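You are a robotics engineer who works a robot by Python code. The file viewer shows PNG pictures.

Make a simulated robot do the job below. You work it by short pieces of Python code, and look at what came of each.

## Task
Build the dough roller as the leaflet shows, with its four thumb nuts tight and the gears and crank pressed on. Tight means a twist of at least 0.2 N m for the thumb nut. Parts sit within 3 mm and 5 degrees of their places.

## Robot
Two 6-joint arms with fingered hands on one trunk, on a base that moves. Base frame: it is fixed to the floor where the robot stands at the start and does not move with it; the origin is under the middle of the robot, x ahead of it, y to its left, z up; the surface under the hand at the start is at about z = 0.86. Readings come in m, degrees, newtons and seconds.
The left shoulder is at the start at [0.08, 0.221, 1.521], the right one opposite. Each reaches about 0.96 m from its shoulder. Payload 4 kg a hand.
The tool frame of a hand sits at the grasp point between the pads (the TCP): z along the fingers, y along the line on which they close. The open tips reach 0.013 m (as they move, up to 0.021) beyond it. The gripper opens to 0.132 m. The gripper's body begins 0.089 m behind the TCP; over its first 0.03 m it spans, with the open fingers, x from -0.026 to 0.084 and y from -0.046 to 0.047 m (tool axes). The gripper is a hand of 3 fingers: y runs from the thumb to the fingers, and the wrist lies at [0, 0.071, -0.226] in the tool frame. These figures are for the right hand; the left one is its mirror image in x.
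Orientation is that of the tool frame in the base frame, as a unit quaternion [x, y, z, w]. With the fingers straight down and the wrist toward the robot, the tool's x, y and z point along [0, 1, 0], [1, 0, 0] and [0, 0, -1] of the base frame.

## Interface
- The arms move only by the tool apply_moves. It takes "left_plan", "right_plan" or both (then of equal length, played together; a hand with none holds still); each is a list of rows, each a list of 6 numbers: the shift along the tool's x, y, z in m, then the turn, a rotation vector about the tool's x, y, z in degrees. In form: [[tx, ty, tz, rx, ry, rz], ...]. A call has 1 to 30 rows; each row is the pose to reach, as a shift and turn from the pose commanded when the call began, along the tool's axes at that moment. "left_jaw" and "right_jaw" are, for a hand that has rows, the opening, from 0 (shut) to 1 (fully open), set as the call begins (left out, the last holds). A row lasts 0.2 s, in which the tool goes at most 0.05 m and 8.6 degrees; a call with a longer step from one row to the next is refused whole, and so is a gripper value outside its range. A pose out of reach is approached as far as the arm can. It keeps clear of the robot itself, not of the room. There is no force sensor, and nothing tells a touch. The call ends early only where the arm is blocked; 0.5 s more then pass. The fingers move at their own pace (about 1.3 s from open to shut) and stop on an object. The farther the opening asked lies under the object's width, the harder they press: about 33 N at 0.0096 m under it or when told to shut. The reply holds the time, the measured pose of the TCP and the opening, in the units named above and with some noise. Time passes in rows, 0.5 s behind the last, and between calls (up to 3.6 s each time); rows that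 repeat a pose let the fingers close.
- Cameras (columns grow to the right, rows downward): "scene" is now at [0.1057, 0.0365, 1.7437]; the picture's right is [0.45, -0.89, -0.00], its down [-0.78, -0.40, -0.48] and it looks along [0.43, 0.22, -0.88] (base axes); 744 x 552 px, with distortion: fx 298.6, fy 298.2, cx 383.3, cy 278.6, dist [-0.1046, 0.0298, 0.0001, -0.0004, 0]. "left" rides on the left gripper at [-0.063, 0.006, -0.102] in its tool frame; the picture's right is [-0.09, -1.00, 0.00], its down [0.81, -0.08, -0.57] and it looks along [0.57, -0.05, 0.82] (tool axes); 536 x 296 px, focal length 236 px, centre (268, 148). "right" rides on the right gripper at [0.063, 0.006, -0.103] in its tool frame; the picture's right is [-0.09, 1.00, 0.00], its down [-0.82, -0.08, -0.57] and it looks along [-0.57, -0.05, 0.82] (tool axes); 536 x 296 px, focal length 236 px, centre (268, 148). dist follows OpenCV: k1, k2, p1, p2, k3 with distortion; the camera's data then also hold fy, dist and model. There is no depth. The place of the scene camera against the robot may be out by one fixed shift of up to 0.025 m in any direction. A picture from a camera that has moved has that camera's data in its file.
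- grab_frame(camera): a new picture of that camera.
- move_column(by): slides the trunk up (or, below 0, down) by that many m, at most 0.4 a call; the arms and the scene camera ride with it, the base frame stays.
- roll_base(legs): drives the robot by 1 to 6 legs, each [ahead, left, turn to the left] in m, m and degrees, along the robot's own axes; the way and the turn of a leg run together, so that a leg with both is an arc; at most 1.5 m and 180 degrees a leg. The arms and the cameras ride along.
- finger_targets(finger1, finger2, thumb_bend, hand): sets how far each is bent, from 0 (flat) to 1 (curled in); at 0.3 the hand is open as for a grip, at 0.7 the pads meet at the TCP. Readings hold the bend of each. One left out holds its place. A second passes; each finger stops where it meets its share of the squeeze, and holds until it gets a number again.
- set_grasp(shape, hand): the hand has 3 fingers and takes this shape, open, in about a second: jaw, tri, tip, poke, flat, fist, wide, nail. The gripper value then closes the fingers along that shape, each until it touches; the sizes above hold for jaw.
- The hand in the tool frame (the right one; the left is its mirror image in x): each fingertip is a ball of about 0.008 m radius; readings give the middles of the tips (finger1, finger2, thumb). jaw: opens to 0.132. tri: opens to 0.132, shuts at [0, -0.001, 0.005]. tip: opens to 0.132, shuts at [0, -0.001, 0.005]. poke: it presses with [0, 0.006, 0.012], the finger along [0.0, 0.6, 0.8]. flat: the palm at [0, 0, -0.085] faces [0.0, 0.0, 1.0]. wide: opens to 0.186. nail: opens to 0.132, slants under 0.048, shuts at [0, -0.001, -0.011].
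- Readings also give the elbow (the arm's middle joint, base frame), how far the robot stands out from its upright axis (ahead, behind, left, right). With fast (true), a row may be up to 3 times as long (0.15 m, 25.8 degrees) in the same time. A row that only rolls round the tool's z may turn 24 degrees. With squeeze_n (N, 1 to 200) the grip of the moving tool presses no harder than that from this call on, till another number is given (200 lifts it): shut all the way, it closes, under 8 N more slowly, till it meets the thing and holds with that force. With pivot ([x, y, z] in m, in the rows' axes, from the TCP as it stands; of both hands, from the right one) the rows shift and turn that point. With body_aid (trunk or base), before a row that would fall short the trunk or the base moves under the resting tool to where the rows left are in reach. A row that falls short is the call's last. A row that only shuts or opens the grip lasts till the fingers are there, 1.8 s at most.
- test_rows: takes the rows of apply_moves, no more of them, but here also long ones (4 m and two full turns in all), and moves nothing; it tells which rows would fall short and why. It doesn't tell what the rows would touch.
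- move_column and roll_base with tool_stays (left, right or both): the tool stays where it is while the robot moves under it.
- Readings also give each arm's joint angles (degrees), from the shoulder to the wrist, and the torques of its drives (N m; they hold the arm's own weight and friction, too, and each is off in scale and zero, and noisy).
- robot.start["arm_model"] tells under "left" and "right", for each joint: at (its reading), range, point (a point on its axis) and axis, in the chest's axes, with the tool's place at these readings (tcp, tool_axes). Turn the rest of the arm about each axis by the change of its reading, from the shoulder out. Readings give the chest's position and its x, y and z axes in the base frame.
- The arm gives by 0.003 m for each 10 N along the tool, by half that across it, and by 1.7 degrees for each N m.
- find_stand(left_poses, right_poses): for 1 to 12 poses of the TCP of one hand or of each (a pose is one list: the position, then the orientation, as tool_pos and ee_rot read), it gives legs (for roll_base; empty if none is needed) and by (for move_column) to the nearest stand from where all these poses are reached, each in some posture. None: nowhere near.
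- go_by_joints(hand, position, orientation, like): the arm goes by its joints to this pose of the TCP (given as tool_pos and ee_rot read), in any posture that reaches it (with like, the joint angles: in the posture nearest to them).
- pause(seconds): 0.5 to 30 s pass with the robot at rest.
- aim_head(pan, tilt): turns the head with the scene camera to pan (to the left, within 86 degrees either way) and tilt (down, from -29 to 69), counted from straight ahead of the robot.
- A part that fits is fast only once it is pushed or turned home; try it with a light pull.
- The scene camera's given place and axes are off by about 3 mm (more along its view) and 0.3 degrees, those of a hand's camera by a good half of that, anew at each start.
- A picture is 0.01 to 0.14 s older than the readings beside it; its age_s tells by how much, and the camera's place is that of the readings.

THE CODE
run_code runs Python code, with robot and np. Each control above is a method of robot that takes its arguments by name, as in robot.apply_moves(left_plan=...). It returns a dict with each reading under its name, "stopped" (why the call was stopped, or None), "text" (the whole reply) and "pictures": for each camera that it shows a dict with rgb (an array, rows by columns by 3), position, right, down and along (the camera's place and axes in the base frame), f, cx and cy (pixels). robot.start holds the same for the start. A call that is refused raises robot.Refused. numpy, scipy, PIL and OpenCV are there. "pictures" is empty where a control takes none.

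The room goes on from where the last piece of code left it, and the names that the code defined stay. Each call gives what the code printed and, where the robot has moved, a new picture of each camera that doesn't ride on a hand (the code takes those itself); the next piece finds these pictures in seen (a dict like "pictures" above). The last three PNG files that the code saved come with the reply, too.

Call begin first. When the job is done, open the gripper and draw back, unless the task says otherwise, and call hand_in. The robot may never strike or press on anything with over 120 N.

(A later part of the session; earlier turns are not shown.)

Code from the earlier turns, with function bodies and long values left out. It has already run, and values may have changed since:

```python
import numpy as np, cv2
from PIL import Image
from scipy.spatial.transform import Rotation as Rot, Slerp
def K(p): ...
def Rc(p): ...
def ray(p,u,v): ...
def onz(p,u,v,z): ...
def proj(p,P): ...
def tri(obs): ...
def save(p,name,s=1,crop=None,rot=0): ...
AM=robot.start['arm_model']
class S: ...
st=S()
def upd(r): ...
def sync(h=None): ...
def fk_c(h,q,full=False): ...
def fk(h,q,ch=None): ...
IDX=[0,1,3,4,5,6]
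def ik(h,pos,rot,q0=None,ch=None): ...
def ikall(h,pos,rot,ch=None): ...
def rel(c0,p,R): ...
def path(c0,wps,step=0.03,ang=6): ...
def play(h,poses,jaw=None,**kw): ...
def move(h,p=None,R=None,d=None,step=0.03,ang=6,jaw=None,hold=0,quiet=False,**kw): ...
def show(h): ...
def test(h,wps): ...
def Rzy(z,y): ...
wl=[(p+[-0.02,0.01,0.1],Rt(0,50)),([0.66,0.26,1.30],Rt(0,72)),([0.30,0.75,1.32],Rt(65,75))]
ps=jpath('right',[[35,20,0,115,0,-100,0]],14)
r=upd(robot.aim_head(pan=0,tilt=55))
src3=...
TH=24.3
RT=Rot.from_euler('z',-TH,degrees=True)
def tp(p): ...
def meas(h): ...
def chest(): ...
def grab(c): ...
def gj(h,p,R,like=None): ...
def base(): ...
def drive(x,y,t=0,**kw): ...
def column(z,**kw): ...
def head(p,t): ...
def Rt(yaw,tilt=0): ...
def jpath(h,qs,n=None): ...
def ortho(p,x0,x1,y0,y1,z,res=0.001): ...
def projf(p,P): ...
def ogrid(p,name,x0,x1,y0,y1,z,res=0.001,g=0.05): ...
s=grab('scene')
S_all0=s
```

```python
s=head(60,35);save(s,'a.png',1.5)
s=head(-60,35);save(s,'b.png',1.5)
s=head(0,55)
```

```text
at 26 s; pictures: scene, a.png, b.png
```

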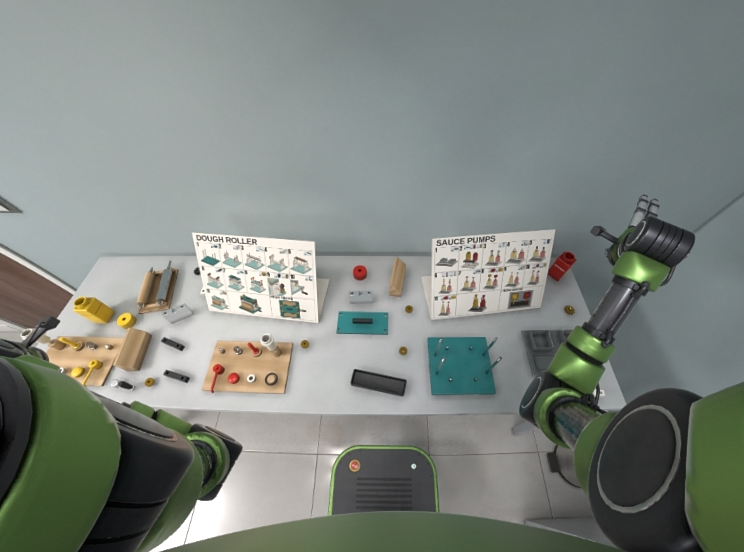

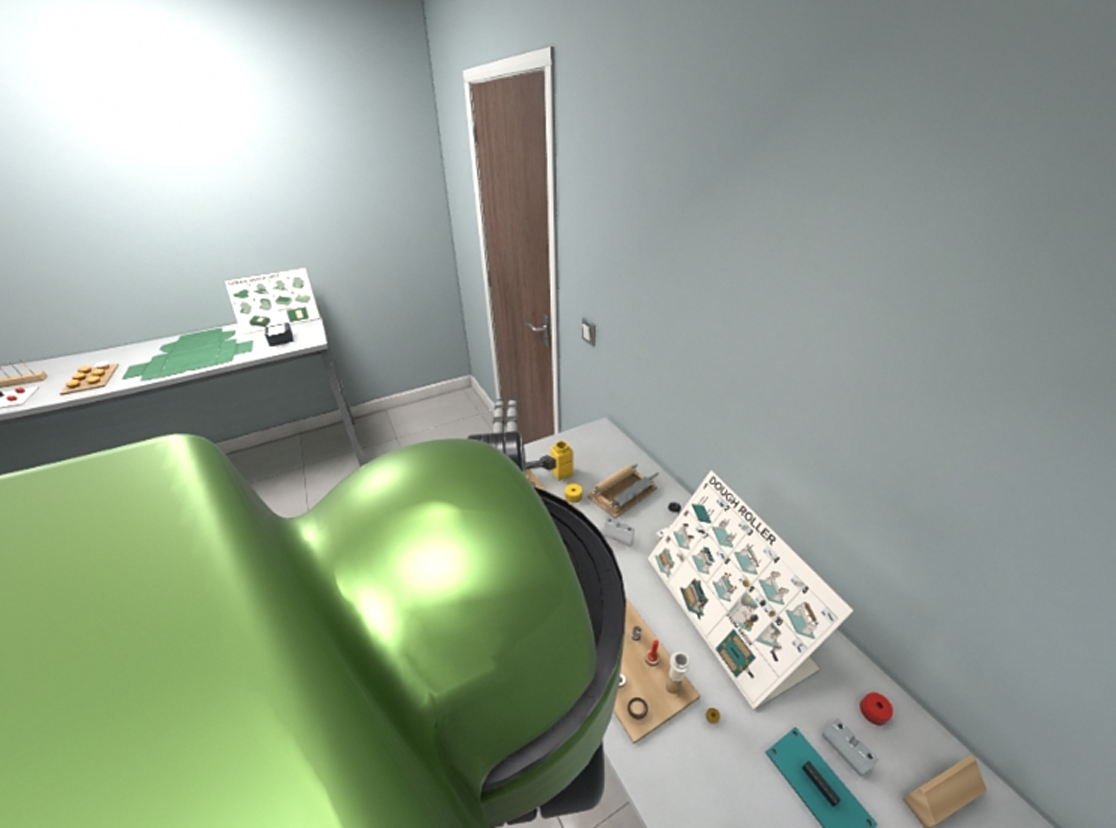

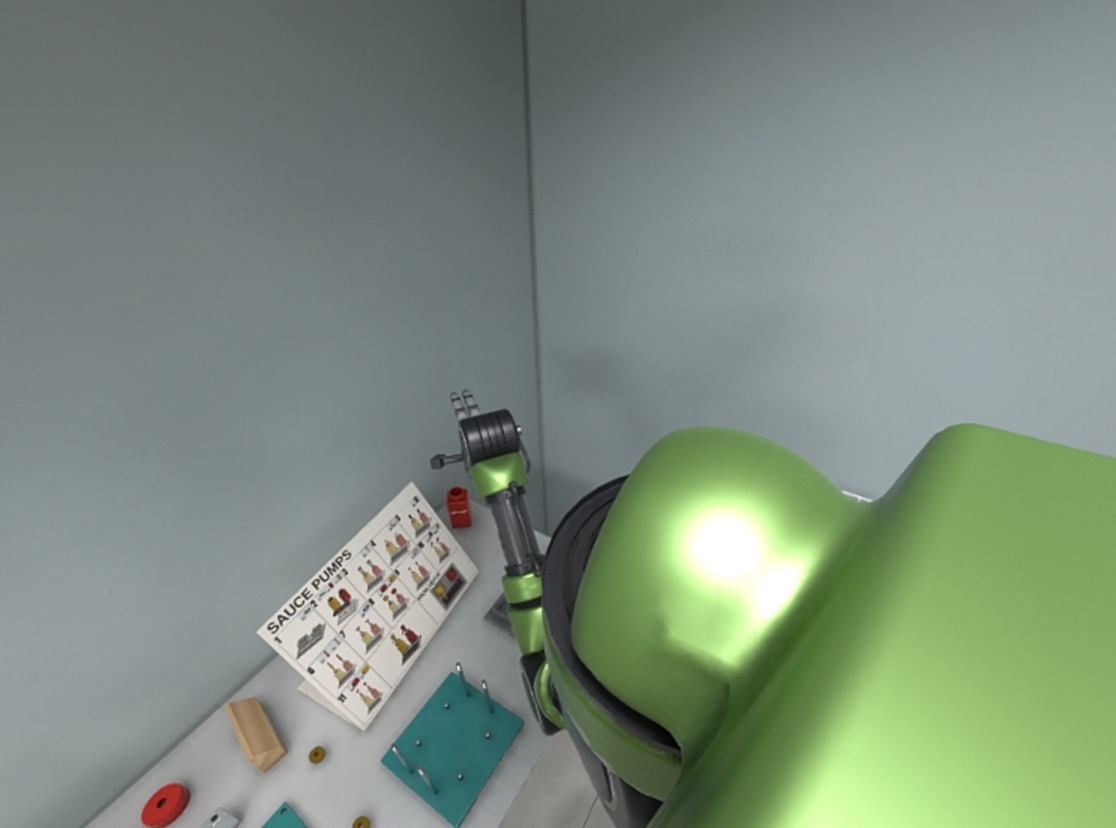

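```python
drive(0,0.72)
s=grab('scene');S_all1=s
ogrid(s,'o.png',0.25,1.0,0.15,1.35,0.87,0.0008,0.1)
save(s,'s.png',5,(330,220,560,340))
```

```text
base [0.0001 0.7331 0.    ]
at 30 s; pictures: scene, o.png, s.png
```

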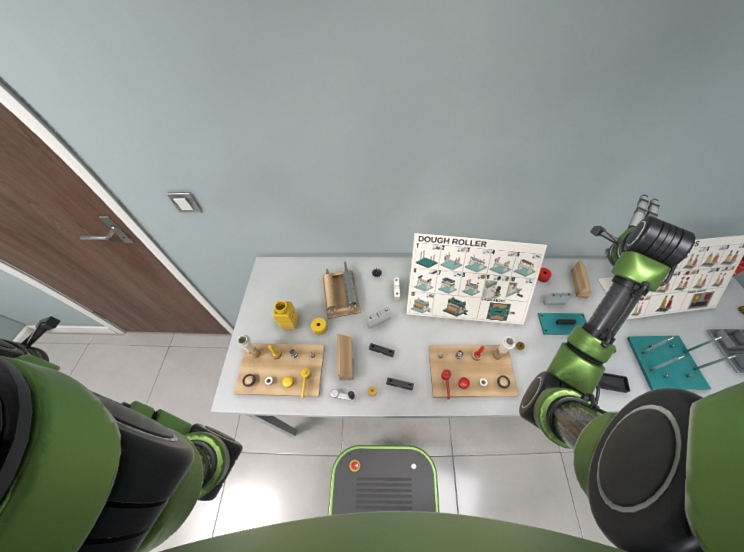

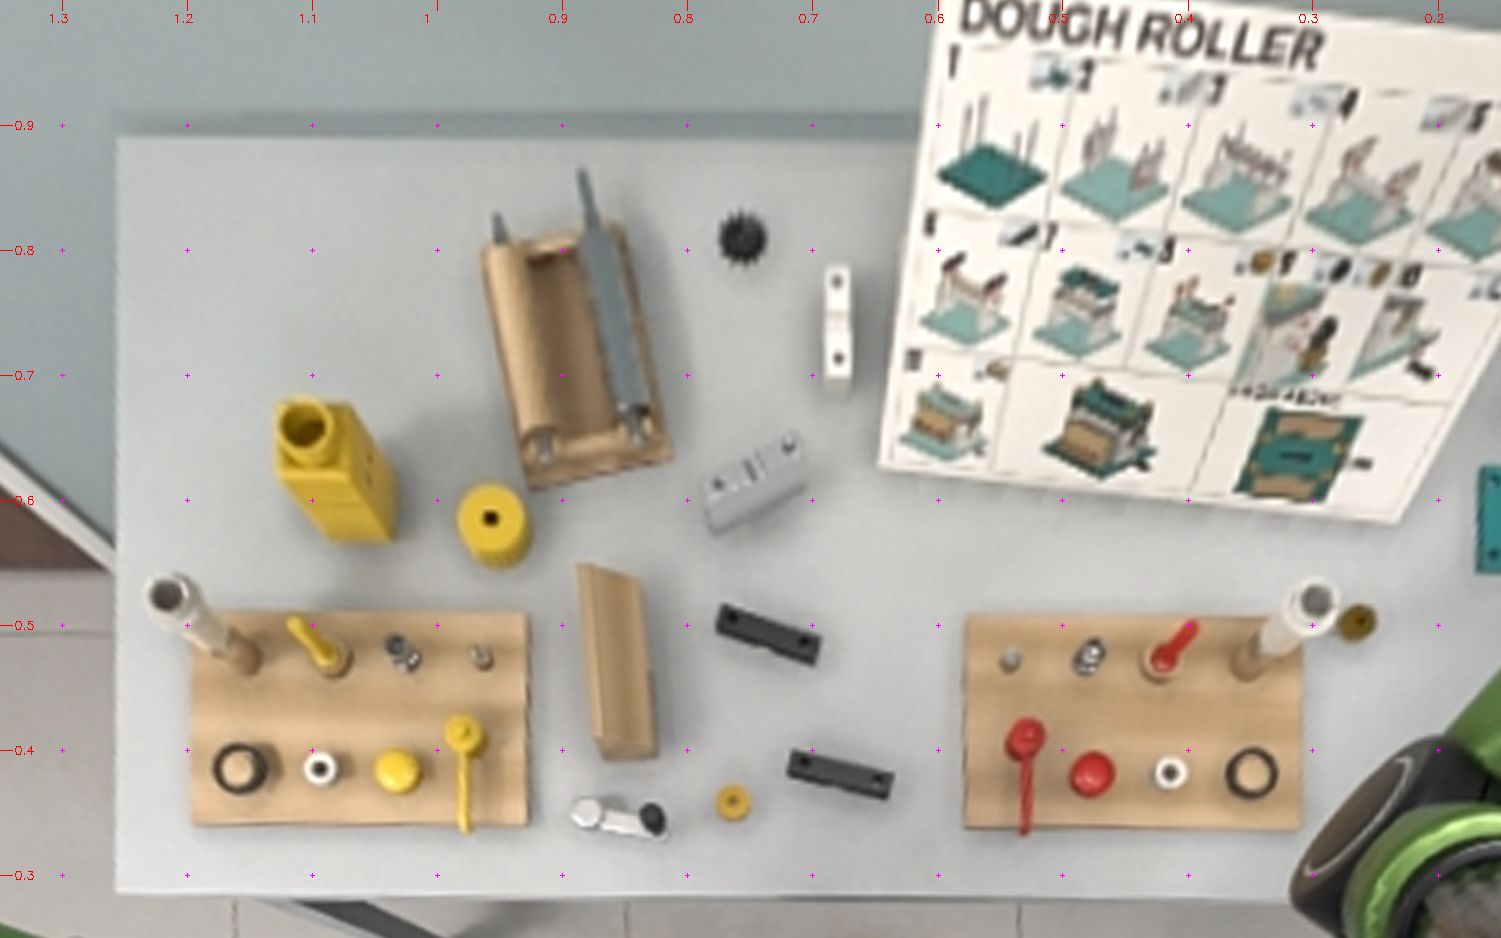

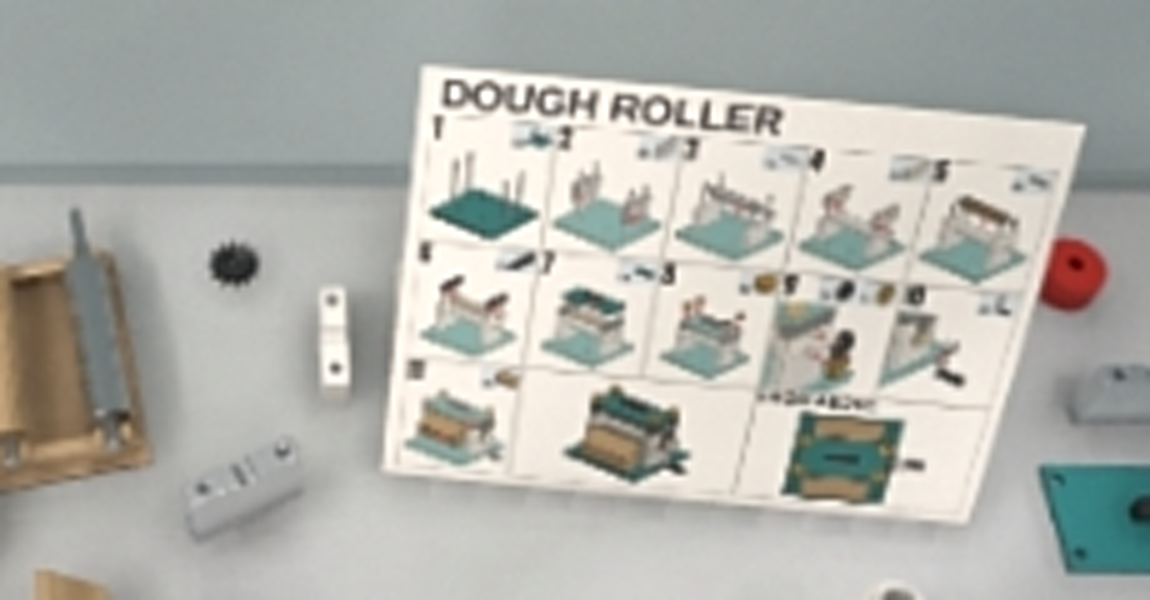

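```python
a=S_all0;b=S_all1
A=lambda u,v:(a,20+(u+.5)/5-.5,220+(v+.5)/5-.5)
B=lambda u,v:(b,330+(u+.5)/5-.5,220+(v+.5)/5-.5)
LC={}
for n,pa,pb in(('tl',(860,65),(422,65)),('tr',(1472,108),(1085,125)),('bl',(946,457),(382,470)),('br',(1490,517),(968,522))):
    x,e=tri([A(*pa),B(*pb)]);LC[n]=x;print(n,x,e)
lu=(LC['tr']-LC['tl']+LC['br']-LC['bl'])/2;lv=(LC['bl']-LC['tl']+LC['br']-LC['tr'])/2
print(np.linalg.norm(lu),np.linalg.norm(lv));eu=lu/np.linalg.norm(lu);ev=lv-eu*(lv@eu);ev/=np.linalg.norm(ev);en=np.cross(eu,ev);print(eu,ev,en)
CAM={'right':np.array([0.063,0.006,-0.103]),'left':np.array([-0.063,0.006,-0.102])}
# right hand: tool z into the leaflet, y up along leaflet
for name,R in(('yup',Rzy(en,-ev)),('ydown',Rzy(en,ev)),('yright',Rzy(en,eu)),('yleft',Rzy(en,-eu))):
  for fu,fv in((0.1,0.25),(0.9,0.25),(0.1,0.8),(0.9,0.8)):
    p=LC['tl']+lu*fu+lv*fv-en*0.05
    print(name,fu,fv,p,[q.round(0).tolist() for q in ikall('right',p,R)])
```

```text
tl [0.7822 0.6317 1.1251] [0.0025, 0.0025]
tr [0.7352 0.2137 1.1273] [0.0034, 0.0034]
bl [0.6323 0.6477 0.8653] [0.002, 0.002]
br [0.5856 0.2306 0.8693] [0.0024, 0.0024]
0.42019608699957756 0.2995028390465561
[-0.1115 -0.9937  0.0074] [-0.5006  0.0498 -0.8642] [ 0.8585 -0.1001 -0.503 ]
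yup 0.1 0.25 [0.6972 0.5991 1.0858] [[-14.0, 14.0, 0.0, 88.0, -7.0, -84.0, 20.0]]
yup 0.9 0.25 [0.6597 0.265  1.0883] [[28.0, 15.0, 0.0, 87.0, 7.0, -84.0, -21.0]]
yup 0.1 0.8 [0.6148 0.6081 0.9434] [[-18.0, 4.0, 0.0, 77.0, -9.0, -63.0, 27.0]]
yup 0.9 0.8 [0.5773 0.274  0.9459] [[32.0, 5.0, 0.0, 77.0, 9.0, -64.0, -29.0]]
ydown 0.1 0.25 [0.6972 0.5991 1.0858] [[-17.0, 5.0, 0.0, 80.0, -123.0, -28.0, -58.0], [-17.0, 5.0, 0.0, 80.0, 56.0, 28.0, 122.0]]
ydown 0.9 0.25 [0.6597 0.265  1.0883] [[32.0, 6.0, 0.0, 79.0, -59.0, 29.0, -120.0], [32.0, 6.0, 0.0, 79.0, 121.0, -29.0, 60.0]]
ydown 0.1 0.8 [0.6148 0.6081 0.9434] [[-23.0, 3.0, 0.0, 55.0, -141.0, -50.0, -33.0], [-23.0, 3.0, 0.0, 55.0, 39.0, 50.0, 147.0]]
ydown 0.9 0.8 [0.5773 0.274  0.9459] [[38.0, 4.0, 0.0, 54.0, -41.0, 51.0, -146.0], [38.0, 4.0, 0.0, 54.0, 139.0, -51.0, 34.0]]
yright 0.1 0.25 [0.6972 0.5991 1.0858] [[-6.0, 5.0, 0.0, 89.0, -133.0, 41.0, -122.0], [-6.0, 5.0, 0.0, 89.0, 47.0, -41.0, 58.0]]
yright 0.9 0.25 [0.6597 0.265  1.0883] [[37.0, 15.0, 0.0, 77.0, -114.0, 77.0, -152.0], [37.0, 15.0, 0.0, 77.0, 66.0, -77.0, 28.0]]
yright 0.1 0.8 [0.6148 0.6081 0.9434] [[-9.0, -2.0, 0.0, 73.0, -104.0, 27.0, -156.0], [-9.0, -2.0, 0.0, 73.0, 76.0, -27.0, 24.0]]
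yright 0.9 0.8 [0.5773 0.274  0.9459] [[44.0, 10.0, 0.0, 60.0, 71.0, -74.0, 4.0]]
yleft 0.1 0.25 [0.6972 0.5991 1.0858] [[-23.0, 14.0, 0.0, 78.0, -66.0, -76.0, -29.0], [-23.0, 14.0, 0.0, 78.0, 114.0, 76.0, 151.0]]
yleft 0.9 0.25 [0.6597 0.265  1.0883] [[21.0, 6.0, 0.0, 89.0, -46.0, -40.0, -60.0], [21.0, 6.0, 0.0, 89.0, 134.0, 40.0, 120.0]]
yleft 0.1 0.8 [0.6148 0.6081 0.9434] [[-29.0, 9.0, 0.0, 60.0, -72.0, -73.0, -4.0]]
yleft 0.9 0.8 [0.5773 0.274  0.9459] [[24.0, -1.0, 0.0, 73.0, -77.0, -25.0, -25.0], [24.0, -1.0, 0.0, 73.0, 103.0, 25.0, 155.0]]
at 30 s; pictures: none, as the robot has not moved
```

```python
pr=grab('right');pl=grab('left')
CR={}
for h,p in(('right',pr),('left',pl)):
    P,R=meas(h);CR[h]=Rot.from_matrix(R.as_matrix().T@Rc(p).T);print(h,R.inv().apply(p['position']-P),CR[h].as_matrix())
    CAM[h]=R.inv().apply(p['position']-P)
def campose(h,cpos,along,down):
    Rcam=Rzy(along,down);R=Rcam*CR[h].inv()
    return np.array(cpos)-R.apply(CAM[h]),R
def leafimg(p,u0,u1,v0,v1,res=0.0002):
    us=np.arange(u0,u1,res);vs=np.arange(v0,v1,res);U,V=np.meshgrid(us,vs)
    P=LC['tl']+U.reshape(-1,1)*eu+V.reshape(-1,1)*ev
    uv=projf(p,P).astype(np.float32)
    return cv2.remap(p['rgb'],uv[:,0].reshape(U.shape),uv[:,1].reshape(U.shape),cv2.INTER_CUBIC)
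wps=[]
for u in(0.08,0.16,0.24,0.32,0.40):
    p,R=campose('right',LC['tl']+eu*u+ev*0.135-en*0.175,en,eu);wps.append((p,R));print(p,ik('right',p,R)[0].round(0),[(np.round((p+R.apply(t)-LC['tl'])@en,3),(p+R.apply(t))[2].round(3)) for t in([0,-.075,.004],[-.012,.074,.005])])
pre=(wps[-1][0]+[-0.1,0,0.17],wps[-1][1])
print(st.cmd['right'][0]);print(test('right',[pre]+wps[::-1]))
```

```text
right [ 0.063   0.0044 -0.1022] [[-0.0948 -0.8138 -0.5733]
 [ 0.9955 -0.0774 -0.0549]
 [ 0.0003 -0.576   0.8175]]
left [-0.0636  0.0051 -0.1026] [[-0.0903  0.8153  0.572 ]
 [-0.9959 -0.074  -0.0518]
 [ 0.0001 -0.5743  0.8186]]
[0.66   0.5716 1.038 ] [  6.   9.   0.  83.  23. -78. -32.] [(np.float64(-0.048), np.float64(0.97)), (np.float64(-0.048), np.float64(1.099))]
[0.6511 0.4921 1.0386] [ 16.  10.   0.  82.  25. -82. -42.] [(np.float64(-0.048), np.float64(0.97)), (np.float64(-0.048), np.float64(1.1))]
[0.6422 0.4126 1.0392] [ 26.  13.   0.  78.  26. -85. -51.] [(np.float64(-0.048), np.float64(0.971)), (np.float64(-0.048), np.float64(1.1))]
[0.6333 0.3331 1.0398] [ 34.  19.   0.  70.  27. -87. -60.] [(np.float64(-0.048), np.float64(0.972)), (np.float64(-0.048), np.float64(1.101))]
[0.6244 0.2536 1.0404] [ 42.  27.   0.  58.  27. -87. -68.] [(np.float64(-0.048), np.float64(0.972)), (np.float64(-0.048), np.float64(1.102))]
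[0.603  0.1438 1.3261]
right hand would fall short: row 1 (row 1: joint 5 at its end (1 is at the shoulder); short by 0.035 m and 13.0 degrees; another posture of the arm reaches the last pose; with body_aid the robot looks for a place from which the rows are in reach)
right fingertips at the last pose, as now bent (base frame): [[0.391, 0.822, 1.104], [0.409, 0.807, 1.099], [0.339, 0.782, 0.97]]
at 30 s; pictures: scene
```

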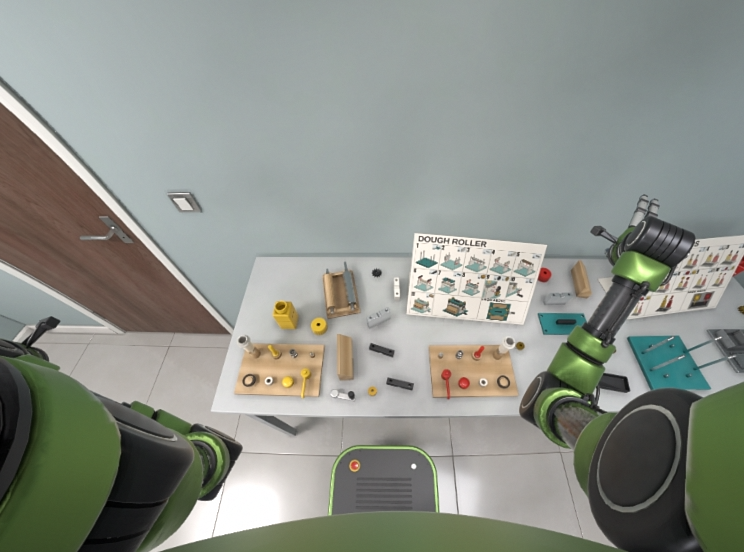

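```python
p,R=wps[2];q1,e=ik('right',p+[-0.05,0,0.07],R);print(q1,e)
ps=jpath('right',[q1])
print(np.array([np.r_[P,(P+Rr.apply([0,.08,.01])-LC['tl'])@en,(P+Rr.apply([0,-.08,.01]))[2]] for P,Rr in ps]))
print(test('right',ps)[:200])
play('right',ps);show('right')
LP={}
for i in(2,3,4,1,0):
    move('right',*wps[i],hold=1);LP[i]=grab('right')
save(LP[2],'a.png',2,rot=1)
save(leafimg(LP[0],0,0.16,0,0.3,0.00025),'b.png')
```

```text
[ 28.537    6.8858   0.      98.3583  27.0001 -98.7143 -47.5786] 2.7280215479891845e-12
[[ 0.6139  0.1673  1.2989 -0.1947  1.2197]
 [ 0.6222  0.1924  1.2724 -0.1723  1.194 ]
 [ 0.6277  0.2186  1.2469 -0.1536  1.1692]
 [ 0.6306  0.2459  1.2225 -0.1386  1.1456]
 [ 0.6308  0.2737  1.1994 -0.1274  1.1231]
 [ 0.6285  0.302   1.1778 -0.12    1.1021]
 [ 0.6238  0.3304  1.1578 -0.1162  1.0825]
 [ 0.6168  0.3586  1.1395 -0.1158  1.0644]
 [ 0.6077  0.3864  1.1229 -0.1188  1.0479]
 [ 0.5967  0.4135  1.108  -0.1248  1.033 ]]
every row is in reach
right fingertips at the last pose, as now bent (base frame): [[0.398, 0.652, 1.174], [0.416, 0.638, 1.169], [0.346, 0.611, 1.04]]
right pos [0.5986 0.4148 1.1081] err mm [1.9 1.3 0.1] deg [ 0.   0.2 -0. ] gap 0.1319 q [28.3, 7.3, 0.0, 98.0, 26.9, -98.9, -47.4]
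right pos [0.6429 0.4148 1.0392] err mm [ 0.7  2.2 -0. ] deg [-0.1 -0.  -0. ] gap 0.1319 q [26.0, 13.2, 0.0, 78.5, 26.7, -85.3, -51.5]
right pos [0.636  0.3334 1.0404] err mm [2.7 0.3 0.6] deg [-0.1 -0.  -0. ] gap 0.1319 q [34.6, 18.9, 0.0, 70.7, 27.3, -87.4, -60.2]
right pos [0.6274 0.2551 1.0395] err mm [ 3.   1.5 -0.9] deg [-0.1 -0.  -0. ] gap 0.1319 q [42.1, 26.7, 0.0, 58.9, 27.4, -87.3, -68.7]
right pos [0.653  0.4938 1.0389] err mm [1.9 1.7 0.3] deg [-0.1 -0.1  0.1] gap 0.1319 q [16.0, 9.8, 0.0, 83.2, 25.2, -82.1, -42.0]
right pos [0.663  0.5736 1.038 ] err mm [ 2.9  2.  -0. ] deg [-0.1  0.1 -0.1] gap 0.1319 q [5.7, 9.0, 0.0, 84.1, 22.9, -77.9, -32.3]
at 41 s; pictures: scene, a.png, b.png
```

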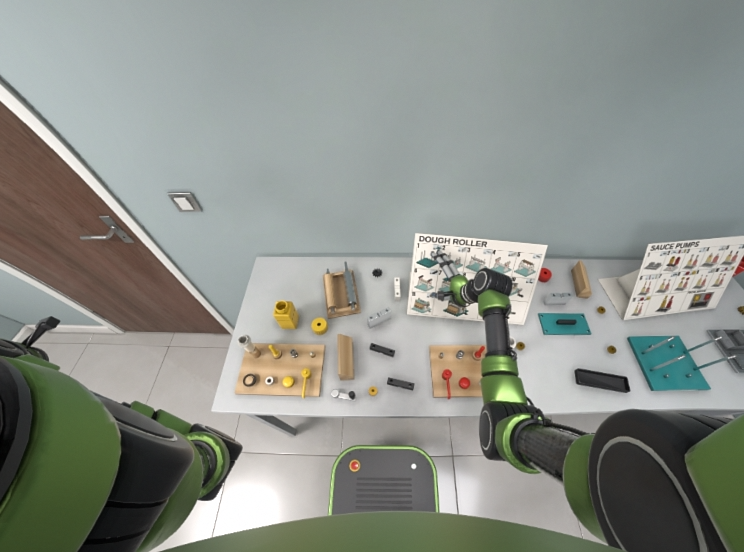

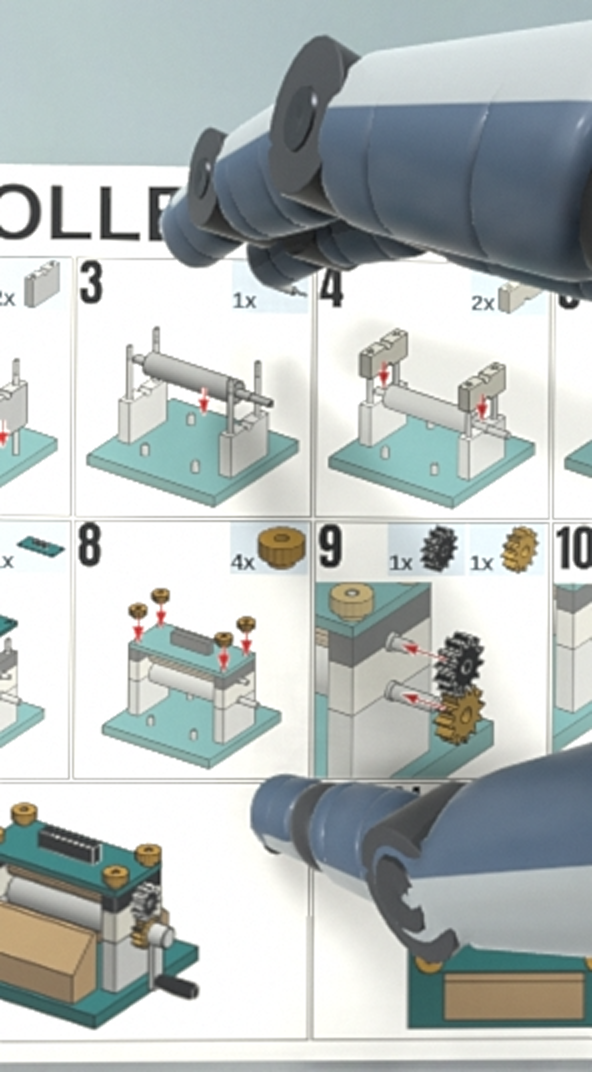

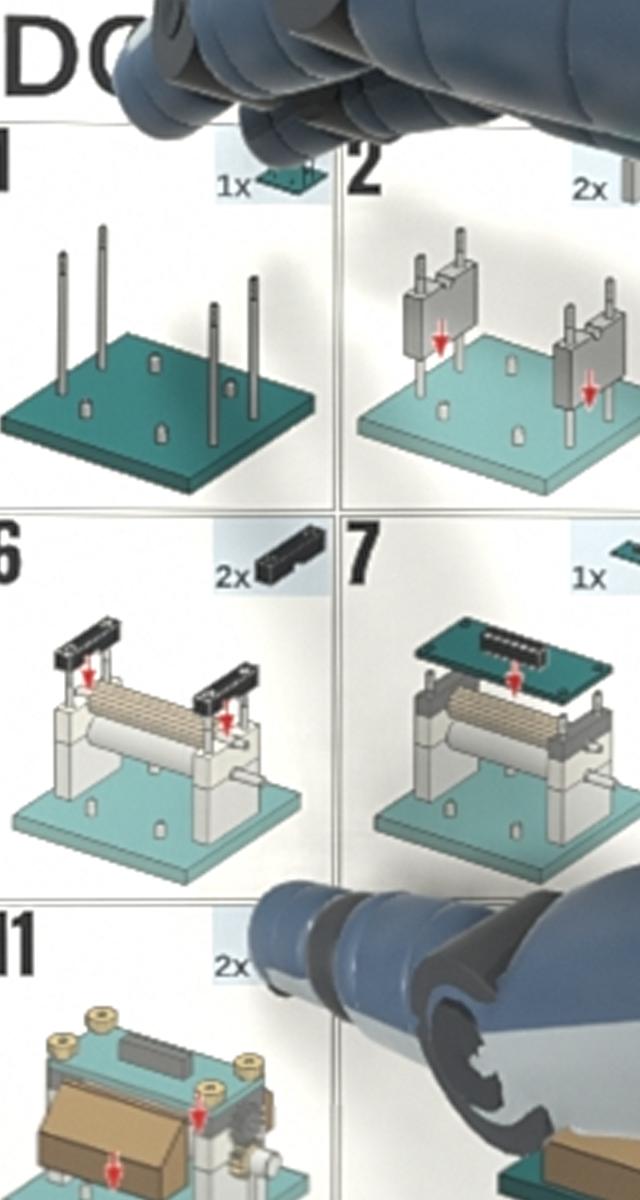

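```python
save(np.hstack([leafimg(LP[1],0.06,0.24,0.02,0.32,0.00025),leafimg(LP[3],0.22,0.40,0.02,0.32,0.00025)]),'a.png')
save(np.hstack([leafimg(LP[4],0.30,0.43,0.02,0.32,0.00025),leafimg(LP[0],-0.02,0.2,0.02,0.32,0.00025)]),'b.png')
```

```text
at 41 s; pictures: a.png, b.png
```

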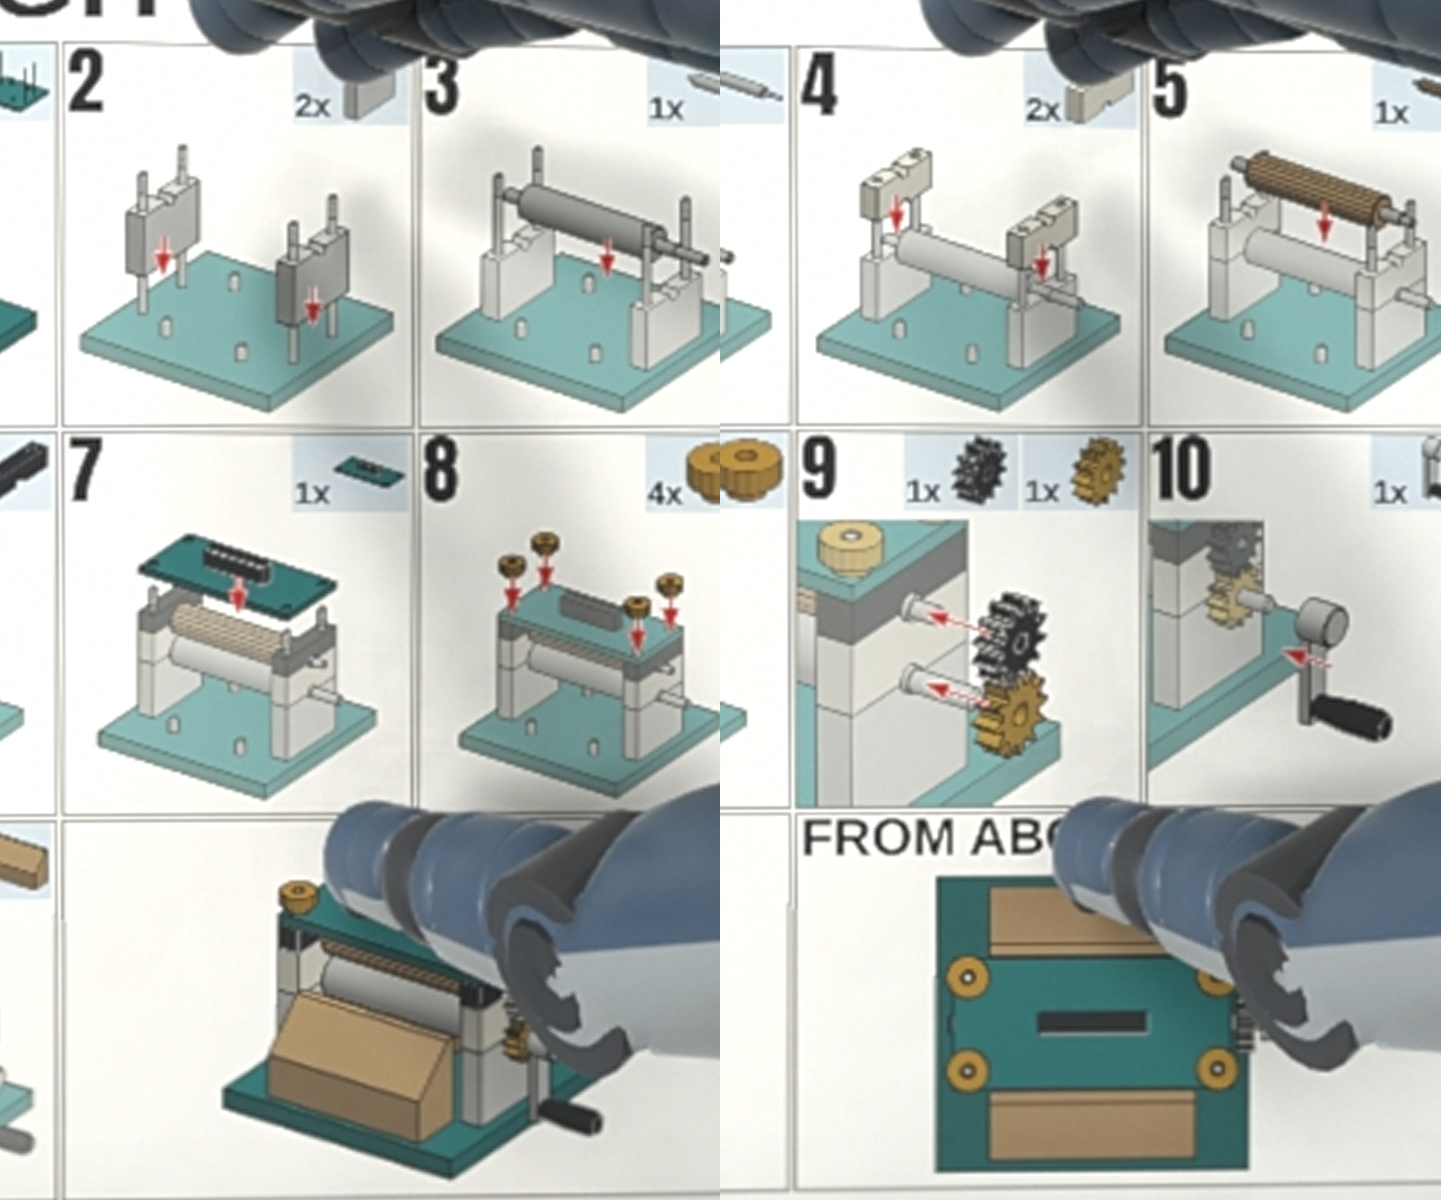

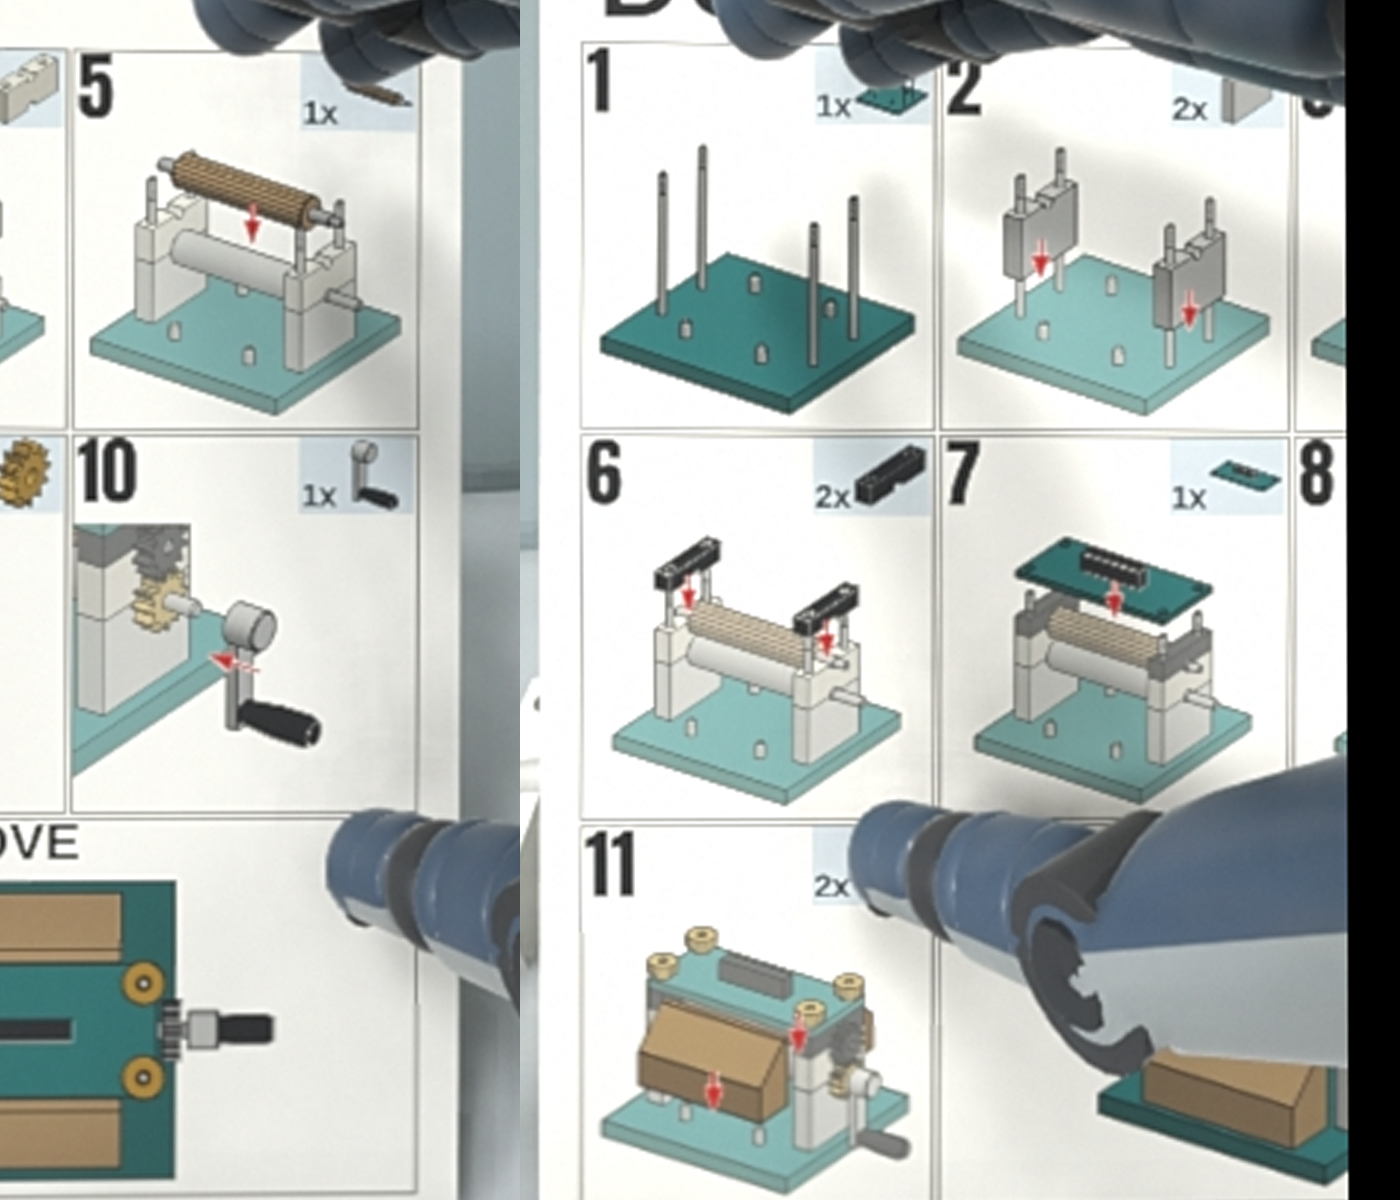

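```python
move('right',d=[-0.06,0,0.08])
L=[];C=[]
for i in range(8):
    upd(robot.pause(seconds=0.5));p,R=meas('right');pc,Rcm=st.cmd['right'];g=grab('right');g2=grab('right')
    L.append(np.r_[(p-pc)*1000,np.degrees((R*Rcm.inv()).as_rotvec()),(g['position']-p-R.apply(CAM['right']))*1000,(g2['position']-g['position'])*1000,(fk('right',st.r['right_joint angles'])[0]-pc)*1000,base()*[1000,1000,1]])
np.set_printoptions(precision=2,linewidth=200);print(np.array(L));print(np.std(L,0));np.set_printoptions(precision=4)
print(np.abs(g['rgb'].astype(int)-g2['rgb']).mean())
src4=r'''
# obstacles: name -> (centre, half sizes, Rot)
def box(x0,x1,y0,y1,z0,z1): return (np.array([x0+x1,y0+y1,z0+z1])/2,np.array([x1-x0,y1-y0,z1-z0])/2,Rot.identity())
OB=dict(table=box(.28,.9,-.77,1.26,.80,.865),wall=box(.91,1.2,-2,3,0,2.5),rwall=box(-1,1,-1.3,-.98,0,2.5),
 ybottle=box(.56,.63,1.025,1.10,.86,1.0),rbottle=box(.74,.83,-.72,-.64,.86,1.0),ycap=box(.54,.61,.92,.985,.86,.91),
 ypump=box(.44,.5,1.06,1.175,.86,1.01),rpump=box(.44,.5,.325,.44,.86,1.01),yboard=box(.34,.51,.925,1.2,.86,.93),rboard=box(.335,.51,.305,.58,.86,.93),
 rcap=box(.77,.83,.06,.12,.86,.91),tray=box(.39,.56,-.69,-.47,.86,.895),drip=box(.34,.43,-.07,.11,.86,.885),
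 cradle=box(.6,.85,.81,.95,.86,.935),ramp1=box(.39,.53,.82,.88,.86,.935),ramp2=box(.69,.84,-.08,-.01,.86,.935),
 rods=box(.39,.48,-.345,-.155,.86,1.01))
def leafbox(tl,tr,bl,br):
    tl,tr,bl,br=map(np.array,(tl,tr,bl,br));u=tr-tl+br-bl;v=bl-tl+br-tr;R=Rzy(np.cross(u,v),v)
    return ((tl+tr+bl+br)/4,np.array([.212,.152,.004]),R)
OB['leaf1']=leafbox(LC['tl'],LC['tr'],LC['bl'],LC['br'])
OB['leaf2']=leafbox([.745,-.155,1.127],[.79,-.572,1.127],[.597,-.168,.867],[.642,-.585,.867])
def handpts(h,gap=0.132):
    m=1 if h=='right' else -1;g=gap/2+.008;P=[]
    for x,sg in((.012,1),(-.012,1),(0,-1)):
        for t in np.linspace(0,1,5):
            P.append([x*m,sg*(g*(1-t)+.035*t+.012*np.sin(np.pi*t)),.005-.095*t,.008+.006*min(1,2*t)])
    P+=[[0,.02,-.115,.03],[0,-.02,-.115,.03],[.066*m,.006,-.11,.022],[.04*m,.015,-.15,.025],[0,.015,-.15,.045],[0,.04,-.185,.05],[0,.071,-.226,.05]]
    return np.array(P)
def clear(h,p,R,q=None,gap=None,skip=(),extra=None):
    gap=st.r[h+'_finger_gap'] if gap is None else gap
    H=handpts(h,gap)
    if extra is not None:H=np.vstack([H,extra])
    X=p+R.apply(H[:,:3]);r=H[:,3]
    if q is not None:
        pts=fk(h,q)[2];A=[pts[3]+(pts[5]-pts[3])*t for t in np.linspace(0,1,7)]
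        X=np.vstack([X,A]);r=np.r_[r,[.08,.065,.06,.05,.05,.055,.07]]
    best=(9,'',0)
    for n,(c,hs,Ro) in OB.items():
        if n in skip:continue
        d=np.linalg.norm(np.maximum(np.abs(Ro.inv().apply(X-c))-hs,0),axis=1)-r
        if d.min()<best[0]:best=(round(float(d.min()),3),n,int(d.argmin()))
    return best
def check(h,ps,gap=None,skip=(),extra=None,v=True):
    q=np.array(st.r[h+'_joint angles'],float);worst=(9,);me=0;mj=0;rg=np.array(AM[h]['range']);ml=999
    for i,(p,R) in enumerate(ps):
        q1,e=ik(h,p,R,q);mj=max(mj,np.abs(q1-q).max());q=q1;me=max(me,e);ml=min(ml,np.minimum(q-rg[:,0],rg[:,1]-q)[IDX].min())
        c=clear(h,p,R,q,gap,skip,extra)+(i,)
        if c[0]<worst[0]:worst=c
    if v:print('check',h,len(ps),'clear',worst,'ikerr %.1f maxstep %.0f lim %.0f'%(me,mj,ml),'q',q.round(0))
    return worst[0],me,mj,ml
def go(h,p=None,R=None,d=None,via=(),minc=0.01,joint=False,like=None,step=0.04,ang=7,gap=None,skip=(),extra=None,jaw=None,**kw):
    p0,R0=st.cmd[h];p=p0.copy() if p is None else np.array(p,float);R=R0 if R is None else R
    if d is not None:p=p+np.array(d,float)
    if joint:
        q,e=ik(h,p,R,like);assert e<2,('ik',e,q);ps=jpath(h,list(via)+[q]);ps.append((p,R))
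    else: ps=path(st.cmd[h],list(via)+[(p,R)],step,ang)
    c,e,mj,ml=check(h,ps,gap,skip,extra)
    assert c>=minc and e<(8 if joint else 2) and mj<35,'unsafe path'
    r=play(h,ps,jaw,**kw);show(h);return r
'''
open('h4.py','w').write(src4);exec(src4)
```

```text
right pos [0.6021 0.5742 1.1176] err mm [ 2.1  2.6 -0.4] deg [-0.2  0.1  0. ] gap 0.1319 q [6.5, 0.6, 0.0, 107.4, 22.6, -92.1, -27.2]
[[  2.46   2.4   -0.62  -0.1   -0.08   0.09   0.06  -1.13   2.08   0.     0.     0.    -2.09   0.92   1.58   0.09 733.11   0.  ]
 [  2.59   2.45  -0.82  -0.1   -0.08   0.09   0.06  -1.13   2.08   0.     0.     0.    -2.41   2.32   1.85   0.09 733.11   0.  ]
 [  2.5    2.49  -0.72  -0.1   -0.08   0.09   0.06  -1.13   2.08   0.     0.     0.    -2.46   2.35   1.91   0.09 733.11   0.  ]
 [  2.5    2.49  -0.72  -0.1   -0.08   0.09   0.06  -1.13   2.08   0.     0.     0.    -2.46   2.35   1.91   0.09 733.11   0.  ]
 [  2.5    2.49  -0.72  -0.1   -0.08   0.09   0.06  -1.13   2.08   0.     0.     0.    -2.46   2.35   1.91   0.09 733.11   0.  ]
 [  2.5    2.49  -0.72  -0.1   -0.08   0.09   0.06  -1.13   2.08   0.     0.     0.    -2.46   2.35   1.91   0.09 733.11   0.  ]
 [  2.5    2.49  -0.72  -0.1   -0.08   0.09   0.06  -1.13   2.08   0.     0.     0.    -2.46   2.35   1.91   0.09 733.11   0.  ]
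 [  2.5    2.49  -0.72  -0.1   -0.08   0.09   0.06  -1.13   2.08   0.     0.     0.    -2.46   2.35   1.91   0.09 733.11   0.  ]]
[0.03 0.03 0.05 0.   0.   0.   0.   0.   0.   0.   0.   0.   0.12 0.47 0.11 0.   0.   0.  ]
2.201316054860831
at 46 s; pictures: scene
```

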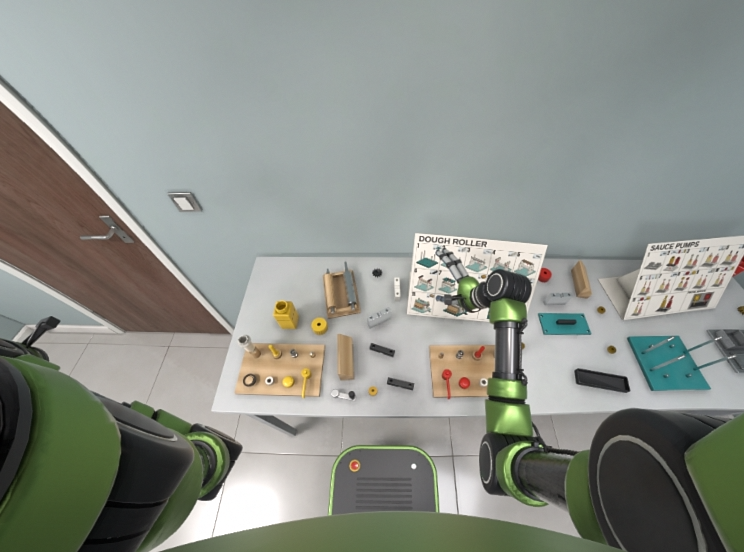

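```python
L=[]
for d in([0,0,0.003],[0,0,0.003],[0,0,-0.003],[0,0,-0.003],[0,0.003,0],[0,0.003,0],[0,-0.003,0],[0,-0.003,0],[-0.003,0,0],[-0.003,0,0],[0.003,0,0],[0.003,0,0],[0,0,0.0005],[0,0,0.0005],[0,0.0005,0],[0,0.0005,0]):
    move('right',d=d,quiet=True,hold=1);p,R=meas('right');pc,Rcm=st.cmd['right'];g=grab('right')
    Rg=Rot.from_matrix(Rc(g).T)*CR['right'].inv()
    L.append(np.r_[(p-pc)*1000,np.degrees((R*Rcm.inv()).as_rotvec()),(g['position']-Rcm.apply(CAM['right'])-pc)*1000,np.degrees((Rg*Rcm.inv()).as_rotvec())])
np.set_printoptions(precision=2,linewidth=200);print(np.array(L));print(np.mean(L,0));print(np.std(L,0));np.set_printoptions(precision=4)
```

```text
[[ 1.71  1.97  0.58 -0.1  -0.08  0.09  2.37  2.56  1.2  -0.13 -0.14  0.21]
 [ 1.65  2.32 -0.82 -0.1  -0.08  0.09  2.02  1.3   0.3  -0.15 -0.08  0.13]
 [ 2.36  1.46  0.28 -0.1  -0.08  0.09  1.85  0.93  1.   -0.16 -0.1   0.19]
 [ 1.37  2.67 -0.12 -0.1  -0.08  0.09  2.25  1.08  1.1  -0.04 -0.08  0.23]
 [ 2.38  1.41 -1.32 -0.1  -0.08  0.09  2.81  1.01  2.3  -0.13 -0.15  0.12]
 [ 2.5  -0.11 -1.22 -0.1  -0.08  0.09  3.41  0.81  0.8  -0.16 -0.05  0.09]
 [ 1.14  0.87 -0.22 -0.1  -0.08  0.09  2.73  1.82  0.1  -0.07 -0.11  0.14]
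 [ 2.74  0.85  0.28 -0.1  -0.08  0.09  2.02  2.28 -0.2  -0.13 -0.11  0.22]
 [ 3.32  1.06  0.48 -0.1  -0.08  0.09  3.76  1.43 -0.2  -0.14 -0.14  0.13]
 [ 2.97  1.92 -1.42 -0.1  -0.08  0.09  2.85  1.76 -0.   -0.18 -0.1   0.05]
 [ 0.88  1.5  -1.62 -0.1  -0.08  0.09  2.35  1.95  1.   -0.15 -0.07  0.16]
 [ 1.88  2.33  1.18 -0.1  -0.08  0.09  1.91  2.99 -0.5  -0.06 -0.2   0.23]
 [ 2.1   2.34  1.08 -0.1  -0.08  0.09  2.04  3.04 -0.6  -0.07 -0.2   0.21]
 [ 2.56  1.91 -1.22 -0.1  -0.08  0.09  0.63  1.38 -0.9  -0.13 -0.13  0.13]
 [ 2.66  1.37 -1.12 -0.1  -0.08  0.09  0.72  0.83 -0.8  -0.13 -0.13  0.13]
 [ 2.11  2.33 -0.82 -0.1  -0.08  0.09  2.88  1.23 -0.   -0.05 -0.04  0.12]]
[ 2.15  1.64 -0.38 -0.1  -0.08  0.09  2.29  1.65  0.29 -0.12 -0.12  0.16]
[0.65 0.71 0.9  0.   0.   0.   0.8  0.71 0.85 0.04 0.04 0.05]
at 55 s; pictures: scene
```

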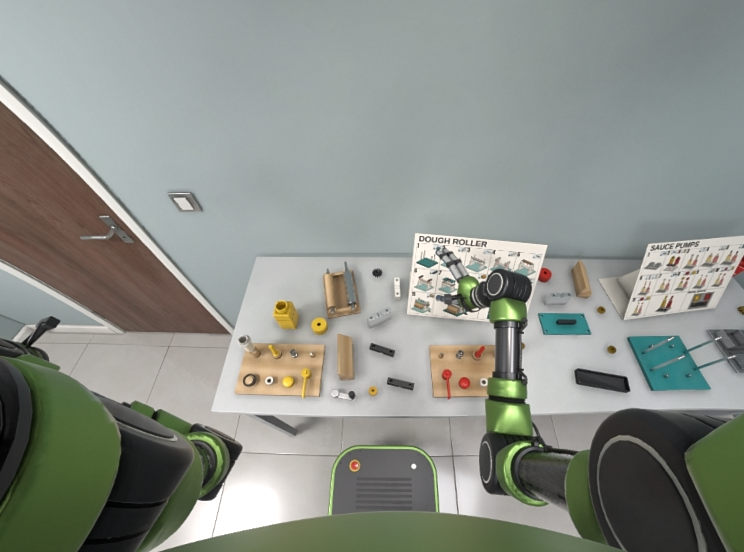

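```python
src5=r'''
st.err={'left':[],'right':[]}
_sync0=None
def sync(h=None):
    for hh in ([h] if h else ['left','right']): st.cmd[hh]=meas(hh);st.err[hh]=[]
def Rw(h,yaw,pitch=0,tilt=0):
    # yaw: direction of the camera side of the hand (0 = far side); pitch: fingers lean toward the camera side
    m=1 if h=='right' else -1
    return Rt(yaw-90*m,tilt)*Rot.from_rotvec([0,np.radians(pitch)*m,0])
def logerr(h,g=None):
    pc,Rm=st.cmd[h]
    if g is None:
        p,R=meas(h)
    else:
        R=Rot.from_matrix(Rc(g).T)*CR[h].inv();p=g['position']-R.apply(CAM[h])
    st.err[h].append(np.r_[p-pc,(R*Rm.inv()).as_rotvec()])
def play(h,poses,jaw=None,**kw):
    r=None
    for i in range(0,len(poses),30):
        ch=poses[i:i+30];rows=[[float(x) for x in rel(st.cmd[h],p,R)] for p,R in ch]
        a={h+'_plan':rows};a.update(kw)
        if jaw is not None and i==0:a[h+'_jaw']=float(jaw)
        r=upd(robot.apply_moves(**a));st.cmd[h]=(np.array(ch[-1][0],float),ch[-1][1]);st.last=r
        if r.get('stopped') or 'short' in r['text']:
            print(r['text'][:500]);sync(h);raise RuntimeError('stopped')
        logerr(h)
        if h in r['pictures']: logerr(h,tp(r['pictures'][h]))
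    return r
def recal(h,n=5,amp=0.003):
    # small free-air dither, then take the mean offset into the bookkeeping
    p0,R0=st.cmd[h];st.err[h]=[]
    for i in range(n):
        play(h,[(p0+[0,0,amp*((n-1-i)%2)],R0)]*2)
    e=np.mean(st.err[h],0);st.cmd[h]=(p0+e[:3],Rot.from_rotvec(e[3:])*R0)
    print('recal',h,len(st.err[h]),(e[:3]*1000).round(2),np.degrees(e[3:]).round(2));st.err[h]=[]
HE={h:np.zeros(6) for h in('left','right')}   # hand-eye correction (tool frame shift, camera-frame rotvec)
def setcam(g):
    h=g['h'];p,R=g['tool'];Rm=(R*CR[h]*Rot.from_rotvec(HE[h][3:])).as_matrix()
    g['position']=p+R.apply(CAM[h]+HE[h][:3]);g['right'],g['down'],g['along']=Rm.T;return g
def pic(h,n=3,loaded=False):
    gs=[grab(h) for i in range(n)];g=gs[0];g['rgb']=np.mean([x['rgb'] for x in gs],0).round().astype(np.uint8)
    g['h']=h;g['raw']=(g['position'].copy(),Rot.from_matrix(Rc(g).T));g['tool']=st.cmd[h]
    if loaded:
        R=g['raw'][1]*CR[h].inv();g['tool']=(g['raw'][0]-R.apply(CAM[h]),R)
    return setcam(g)
def campose(h,cpos,along,down):
    R=Rzy(along,down)*CR[h].inv()
    return np.array(cpos)-R.apply(CAM[h]),R
def aim(h,target,R,dist,uv=(268,148)):
    r=np.array([(uv[0]-268)/235.9,(uv[1]-148)/235.9,1]);r/=np.linalg.norm(r)
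    return np.array(target)-(R*CR[h]).apply(r)*dist-R.apply(CAM[h]),R
'''
open('h5.py','w').write(src5);exec(src5)
CAM={'right':np.array([0.063,0.006,-0.103]),'left':np.array([-0.063,0.006,-0.102])}
print(st.last['pictures'].keys())
print(Rw('right',0,35).as_matrix(),Rw('left',0,35).as_matrix())
go('right',[0.55,0.62,1.14],Rw('right',0,35),joint=True,like=[0,10,0,90,50,-70,60])
go('left',[0.55,1.0,1.16],Rw('left',0,35),joint=True,like=[0,10,0,90,50,-70,60])
```

```text
dict_keys([])
[[ 0.8192  0.      0.5736]
 [ 0.     -1.      0.    ]
 [ 0.5736  0.     -0.8192]] [[-0.8192  0.      0.5736]
 [ 0.      1.     -0.    ]
 [-0.5736  0.     -0.8192]]
check right 17 clear (0.119, 'leaf1', 5, 3) ikerr 0.0 maxstep 7 lim 24 q [ -7.  -3.   0. 119.  37. -80.  90.]
right pos [0.552  0.6213 1.1397] err mm [ 2.   1.3 -0.3] deg [-0.2  0.1 -0.3] gap 0.1319 q [-7.0, -2.9, 0.0, 120.0, 36.1, -79.9, 90.0]
check left 15 clear (0.138, 'ypump', 5, 14) ikerr 0.0 maxstep 6 lim 13 q [ 19.   1.   0. 119.  49. -98.  75.]
left pos [0.5493 1.0019 1.1588] err mm [-0.7  1.9 -1.2] deg [-0.2  0.3  0.3] gap 0.1317 q [20.0, 0.6, 0.0, 119.7, 49.7, -98.6, 75.1]
at 62 s; pictures: scene
```

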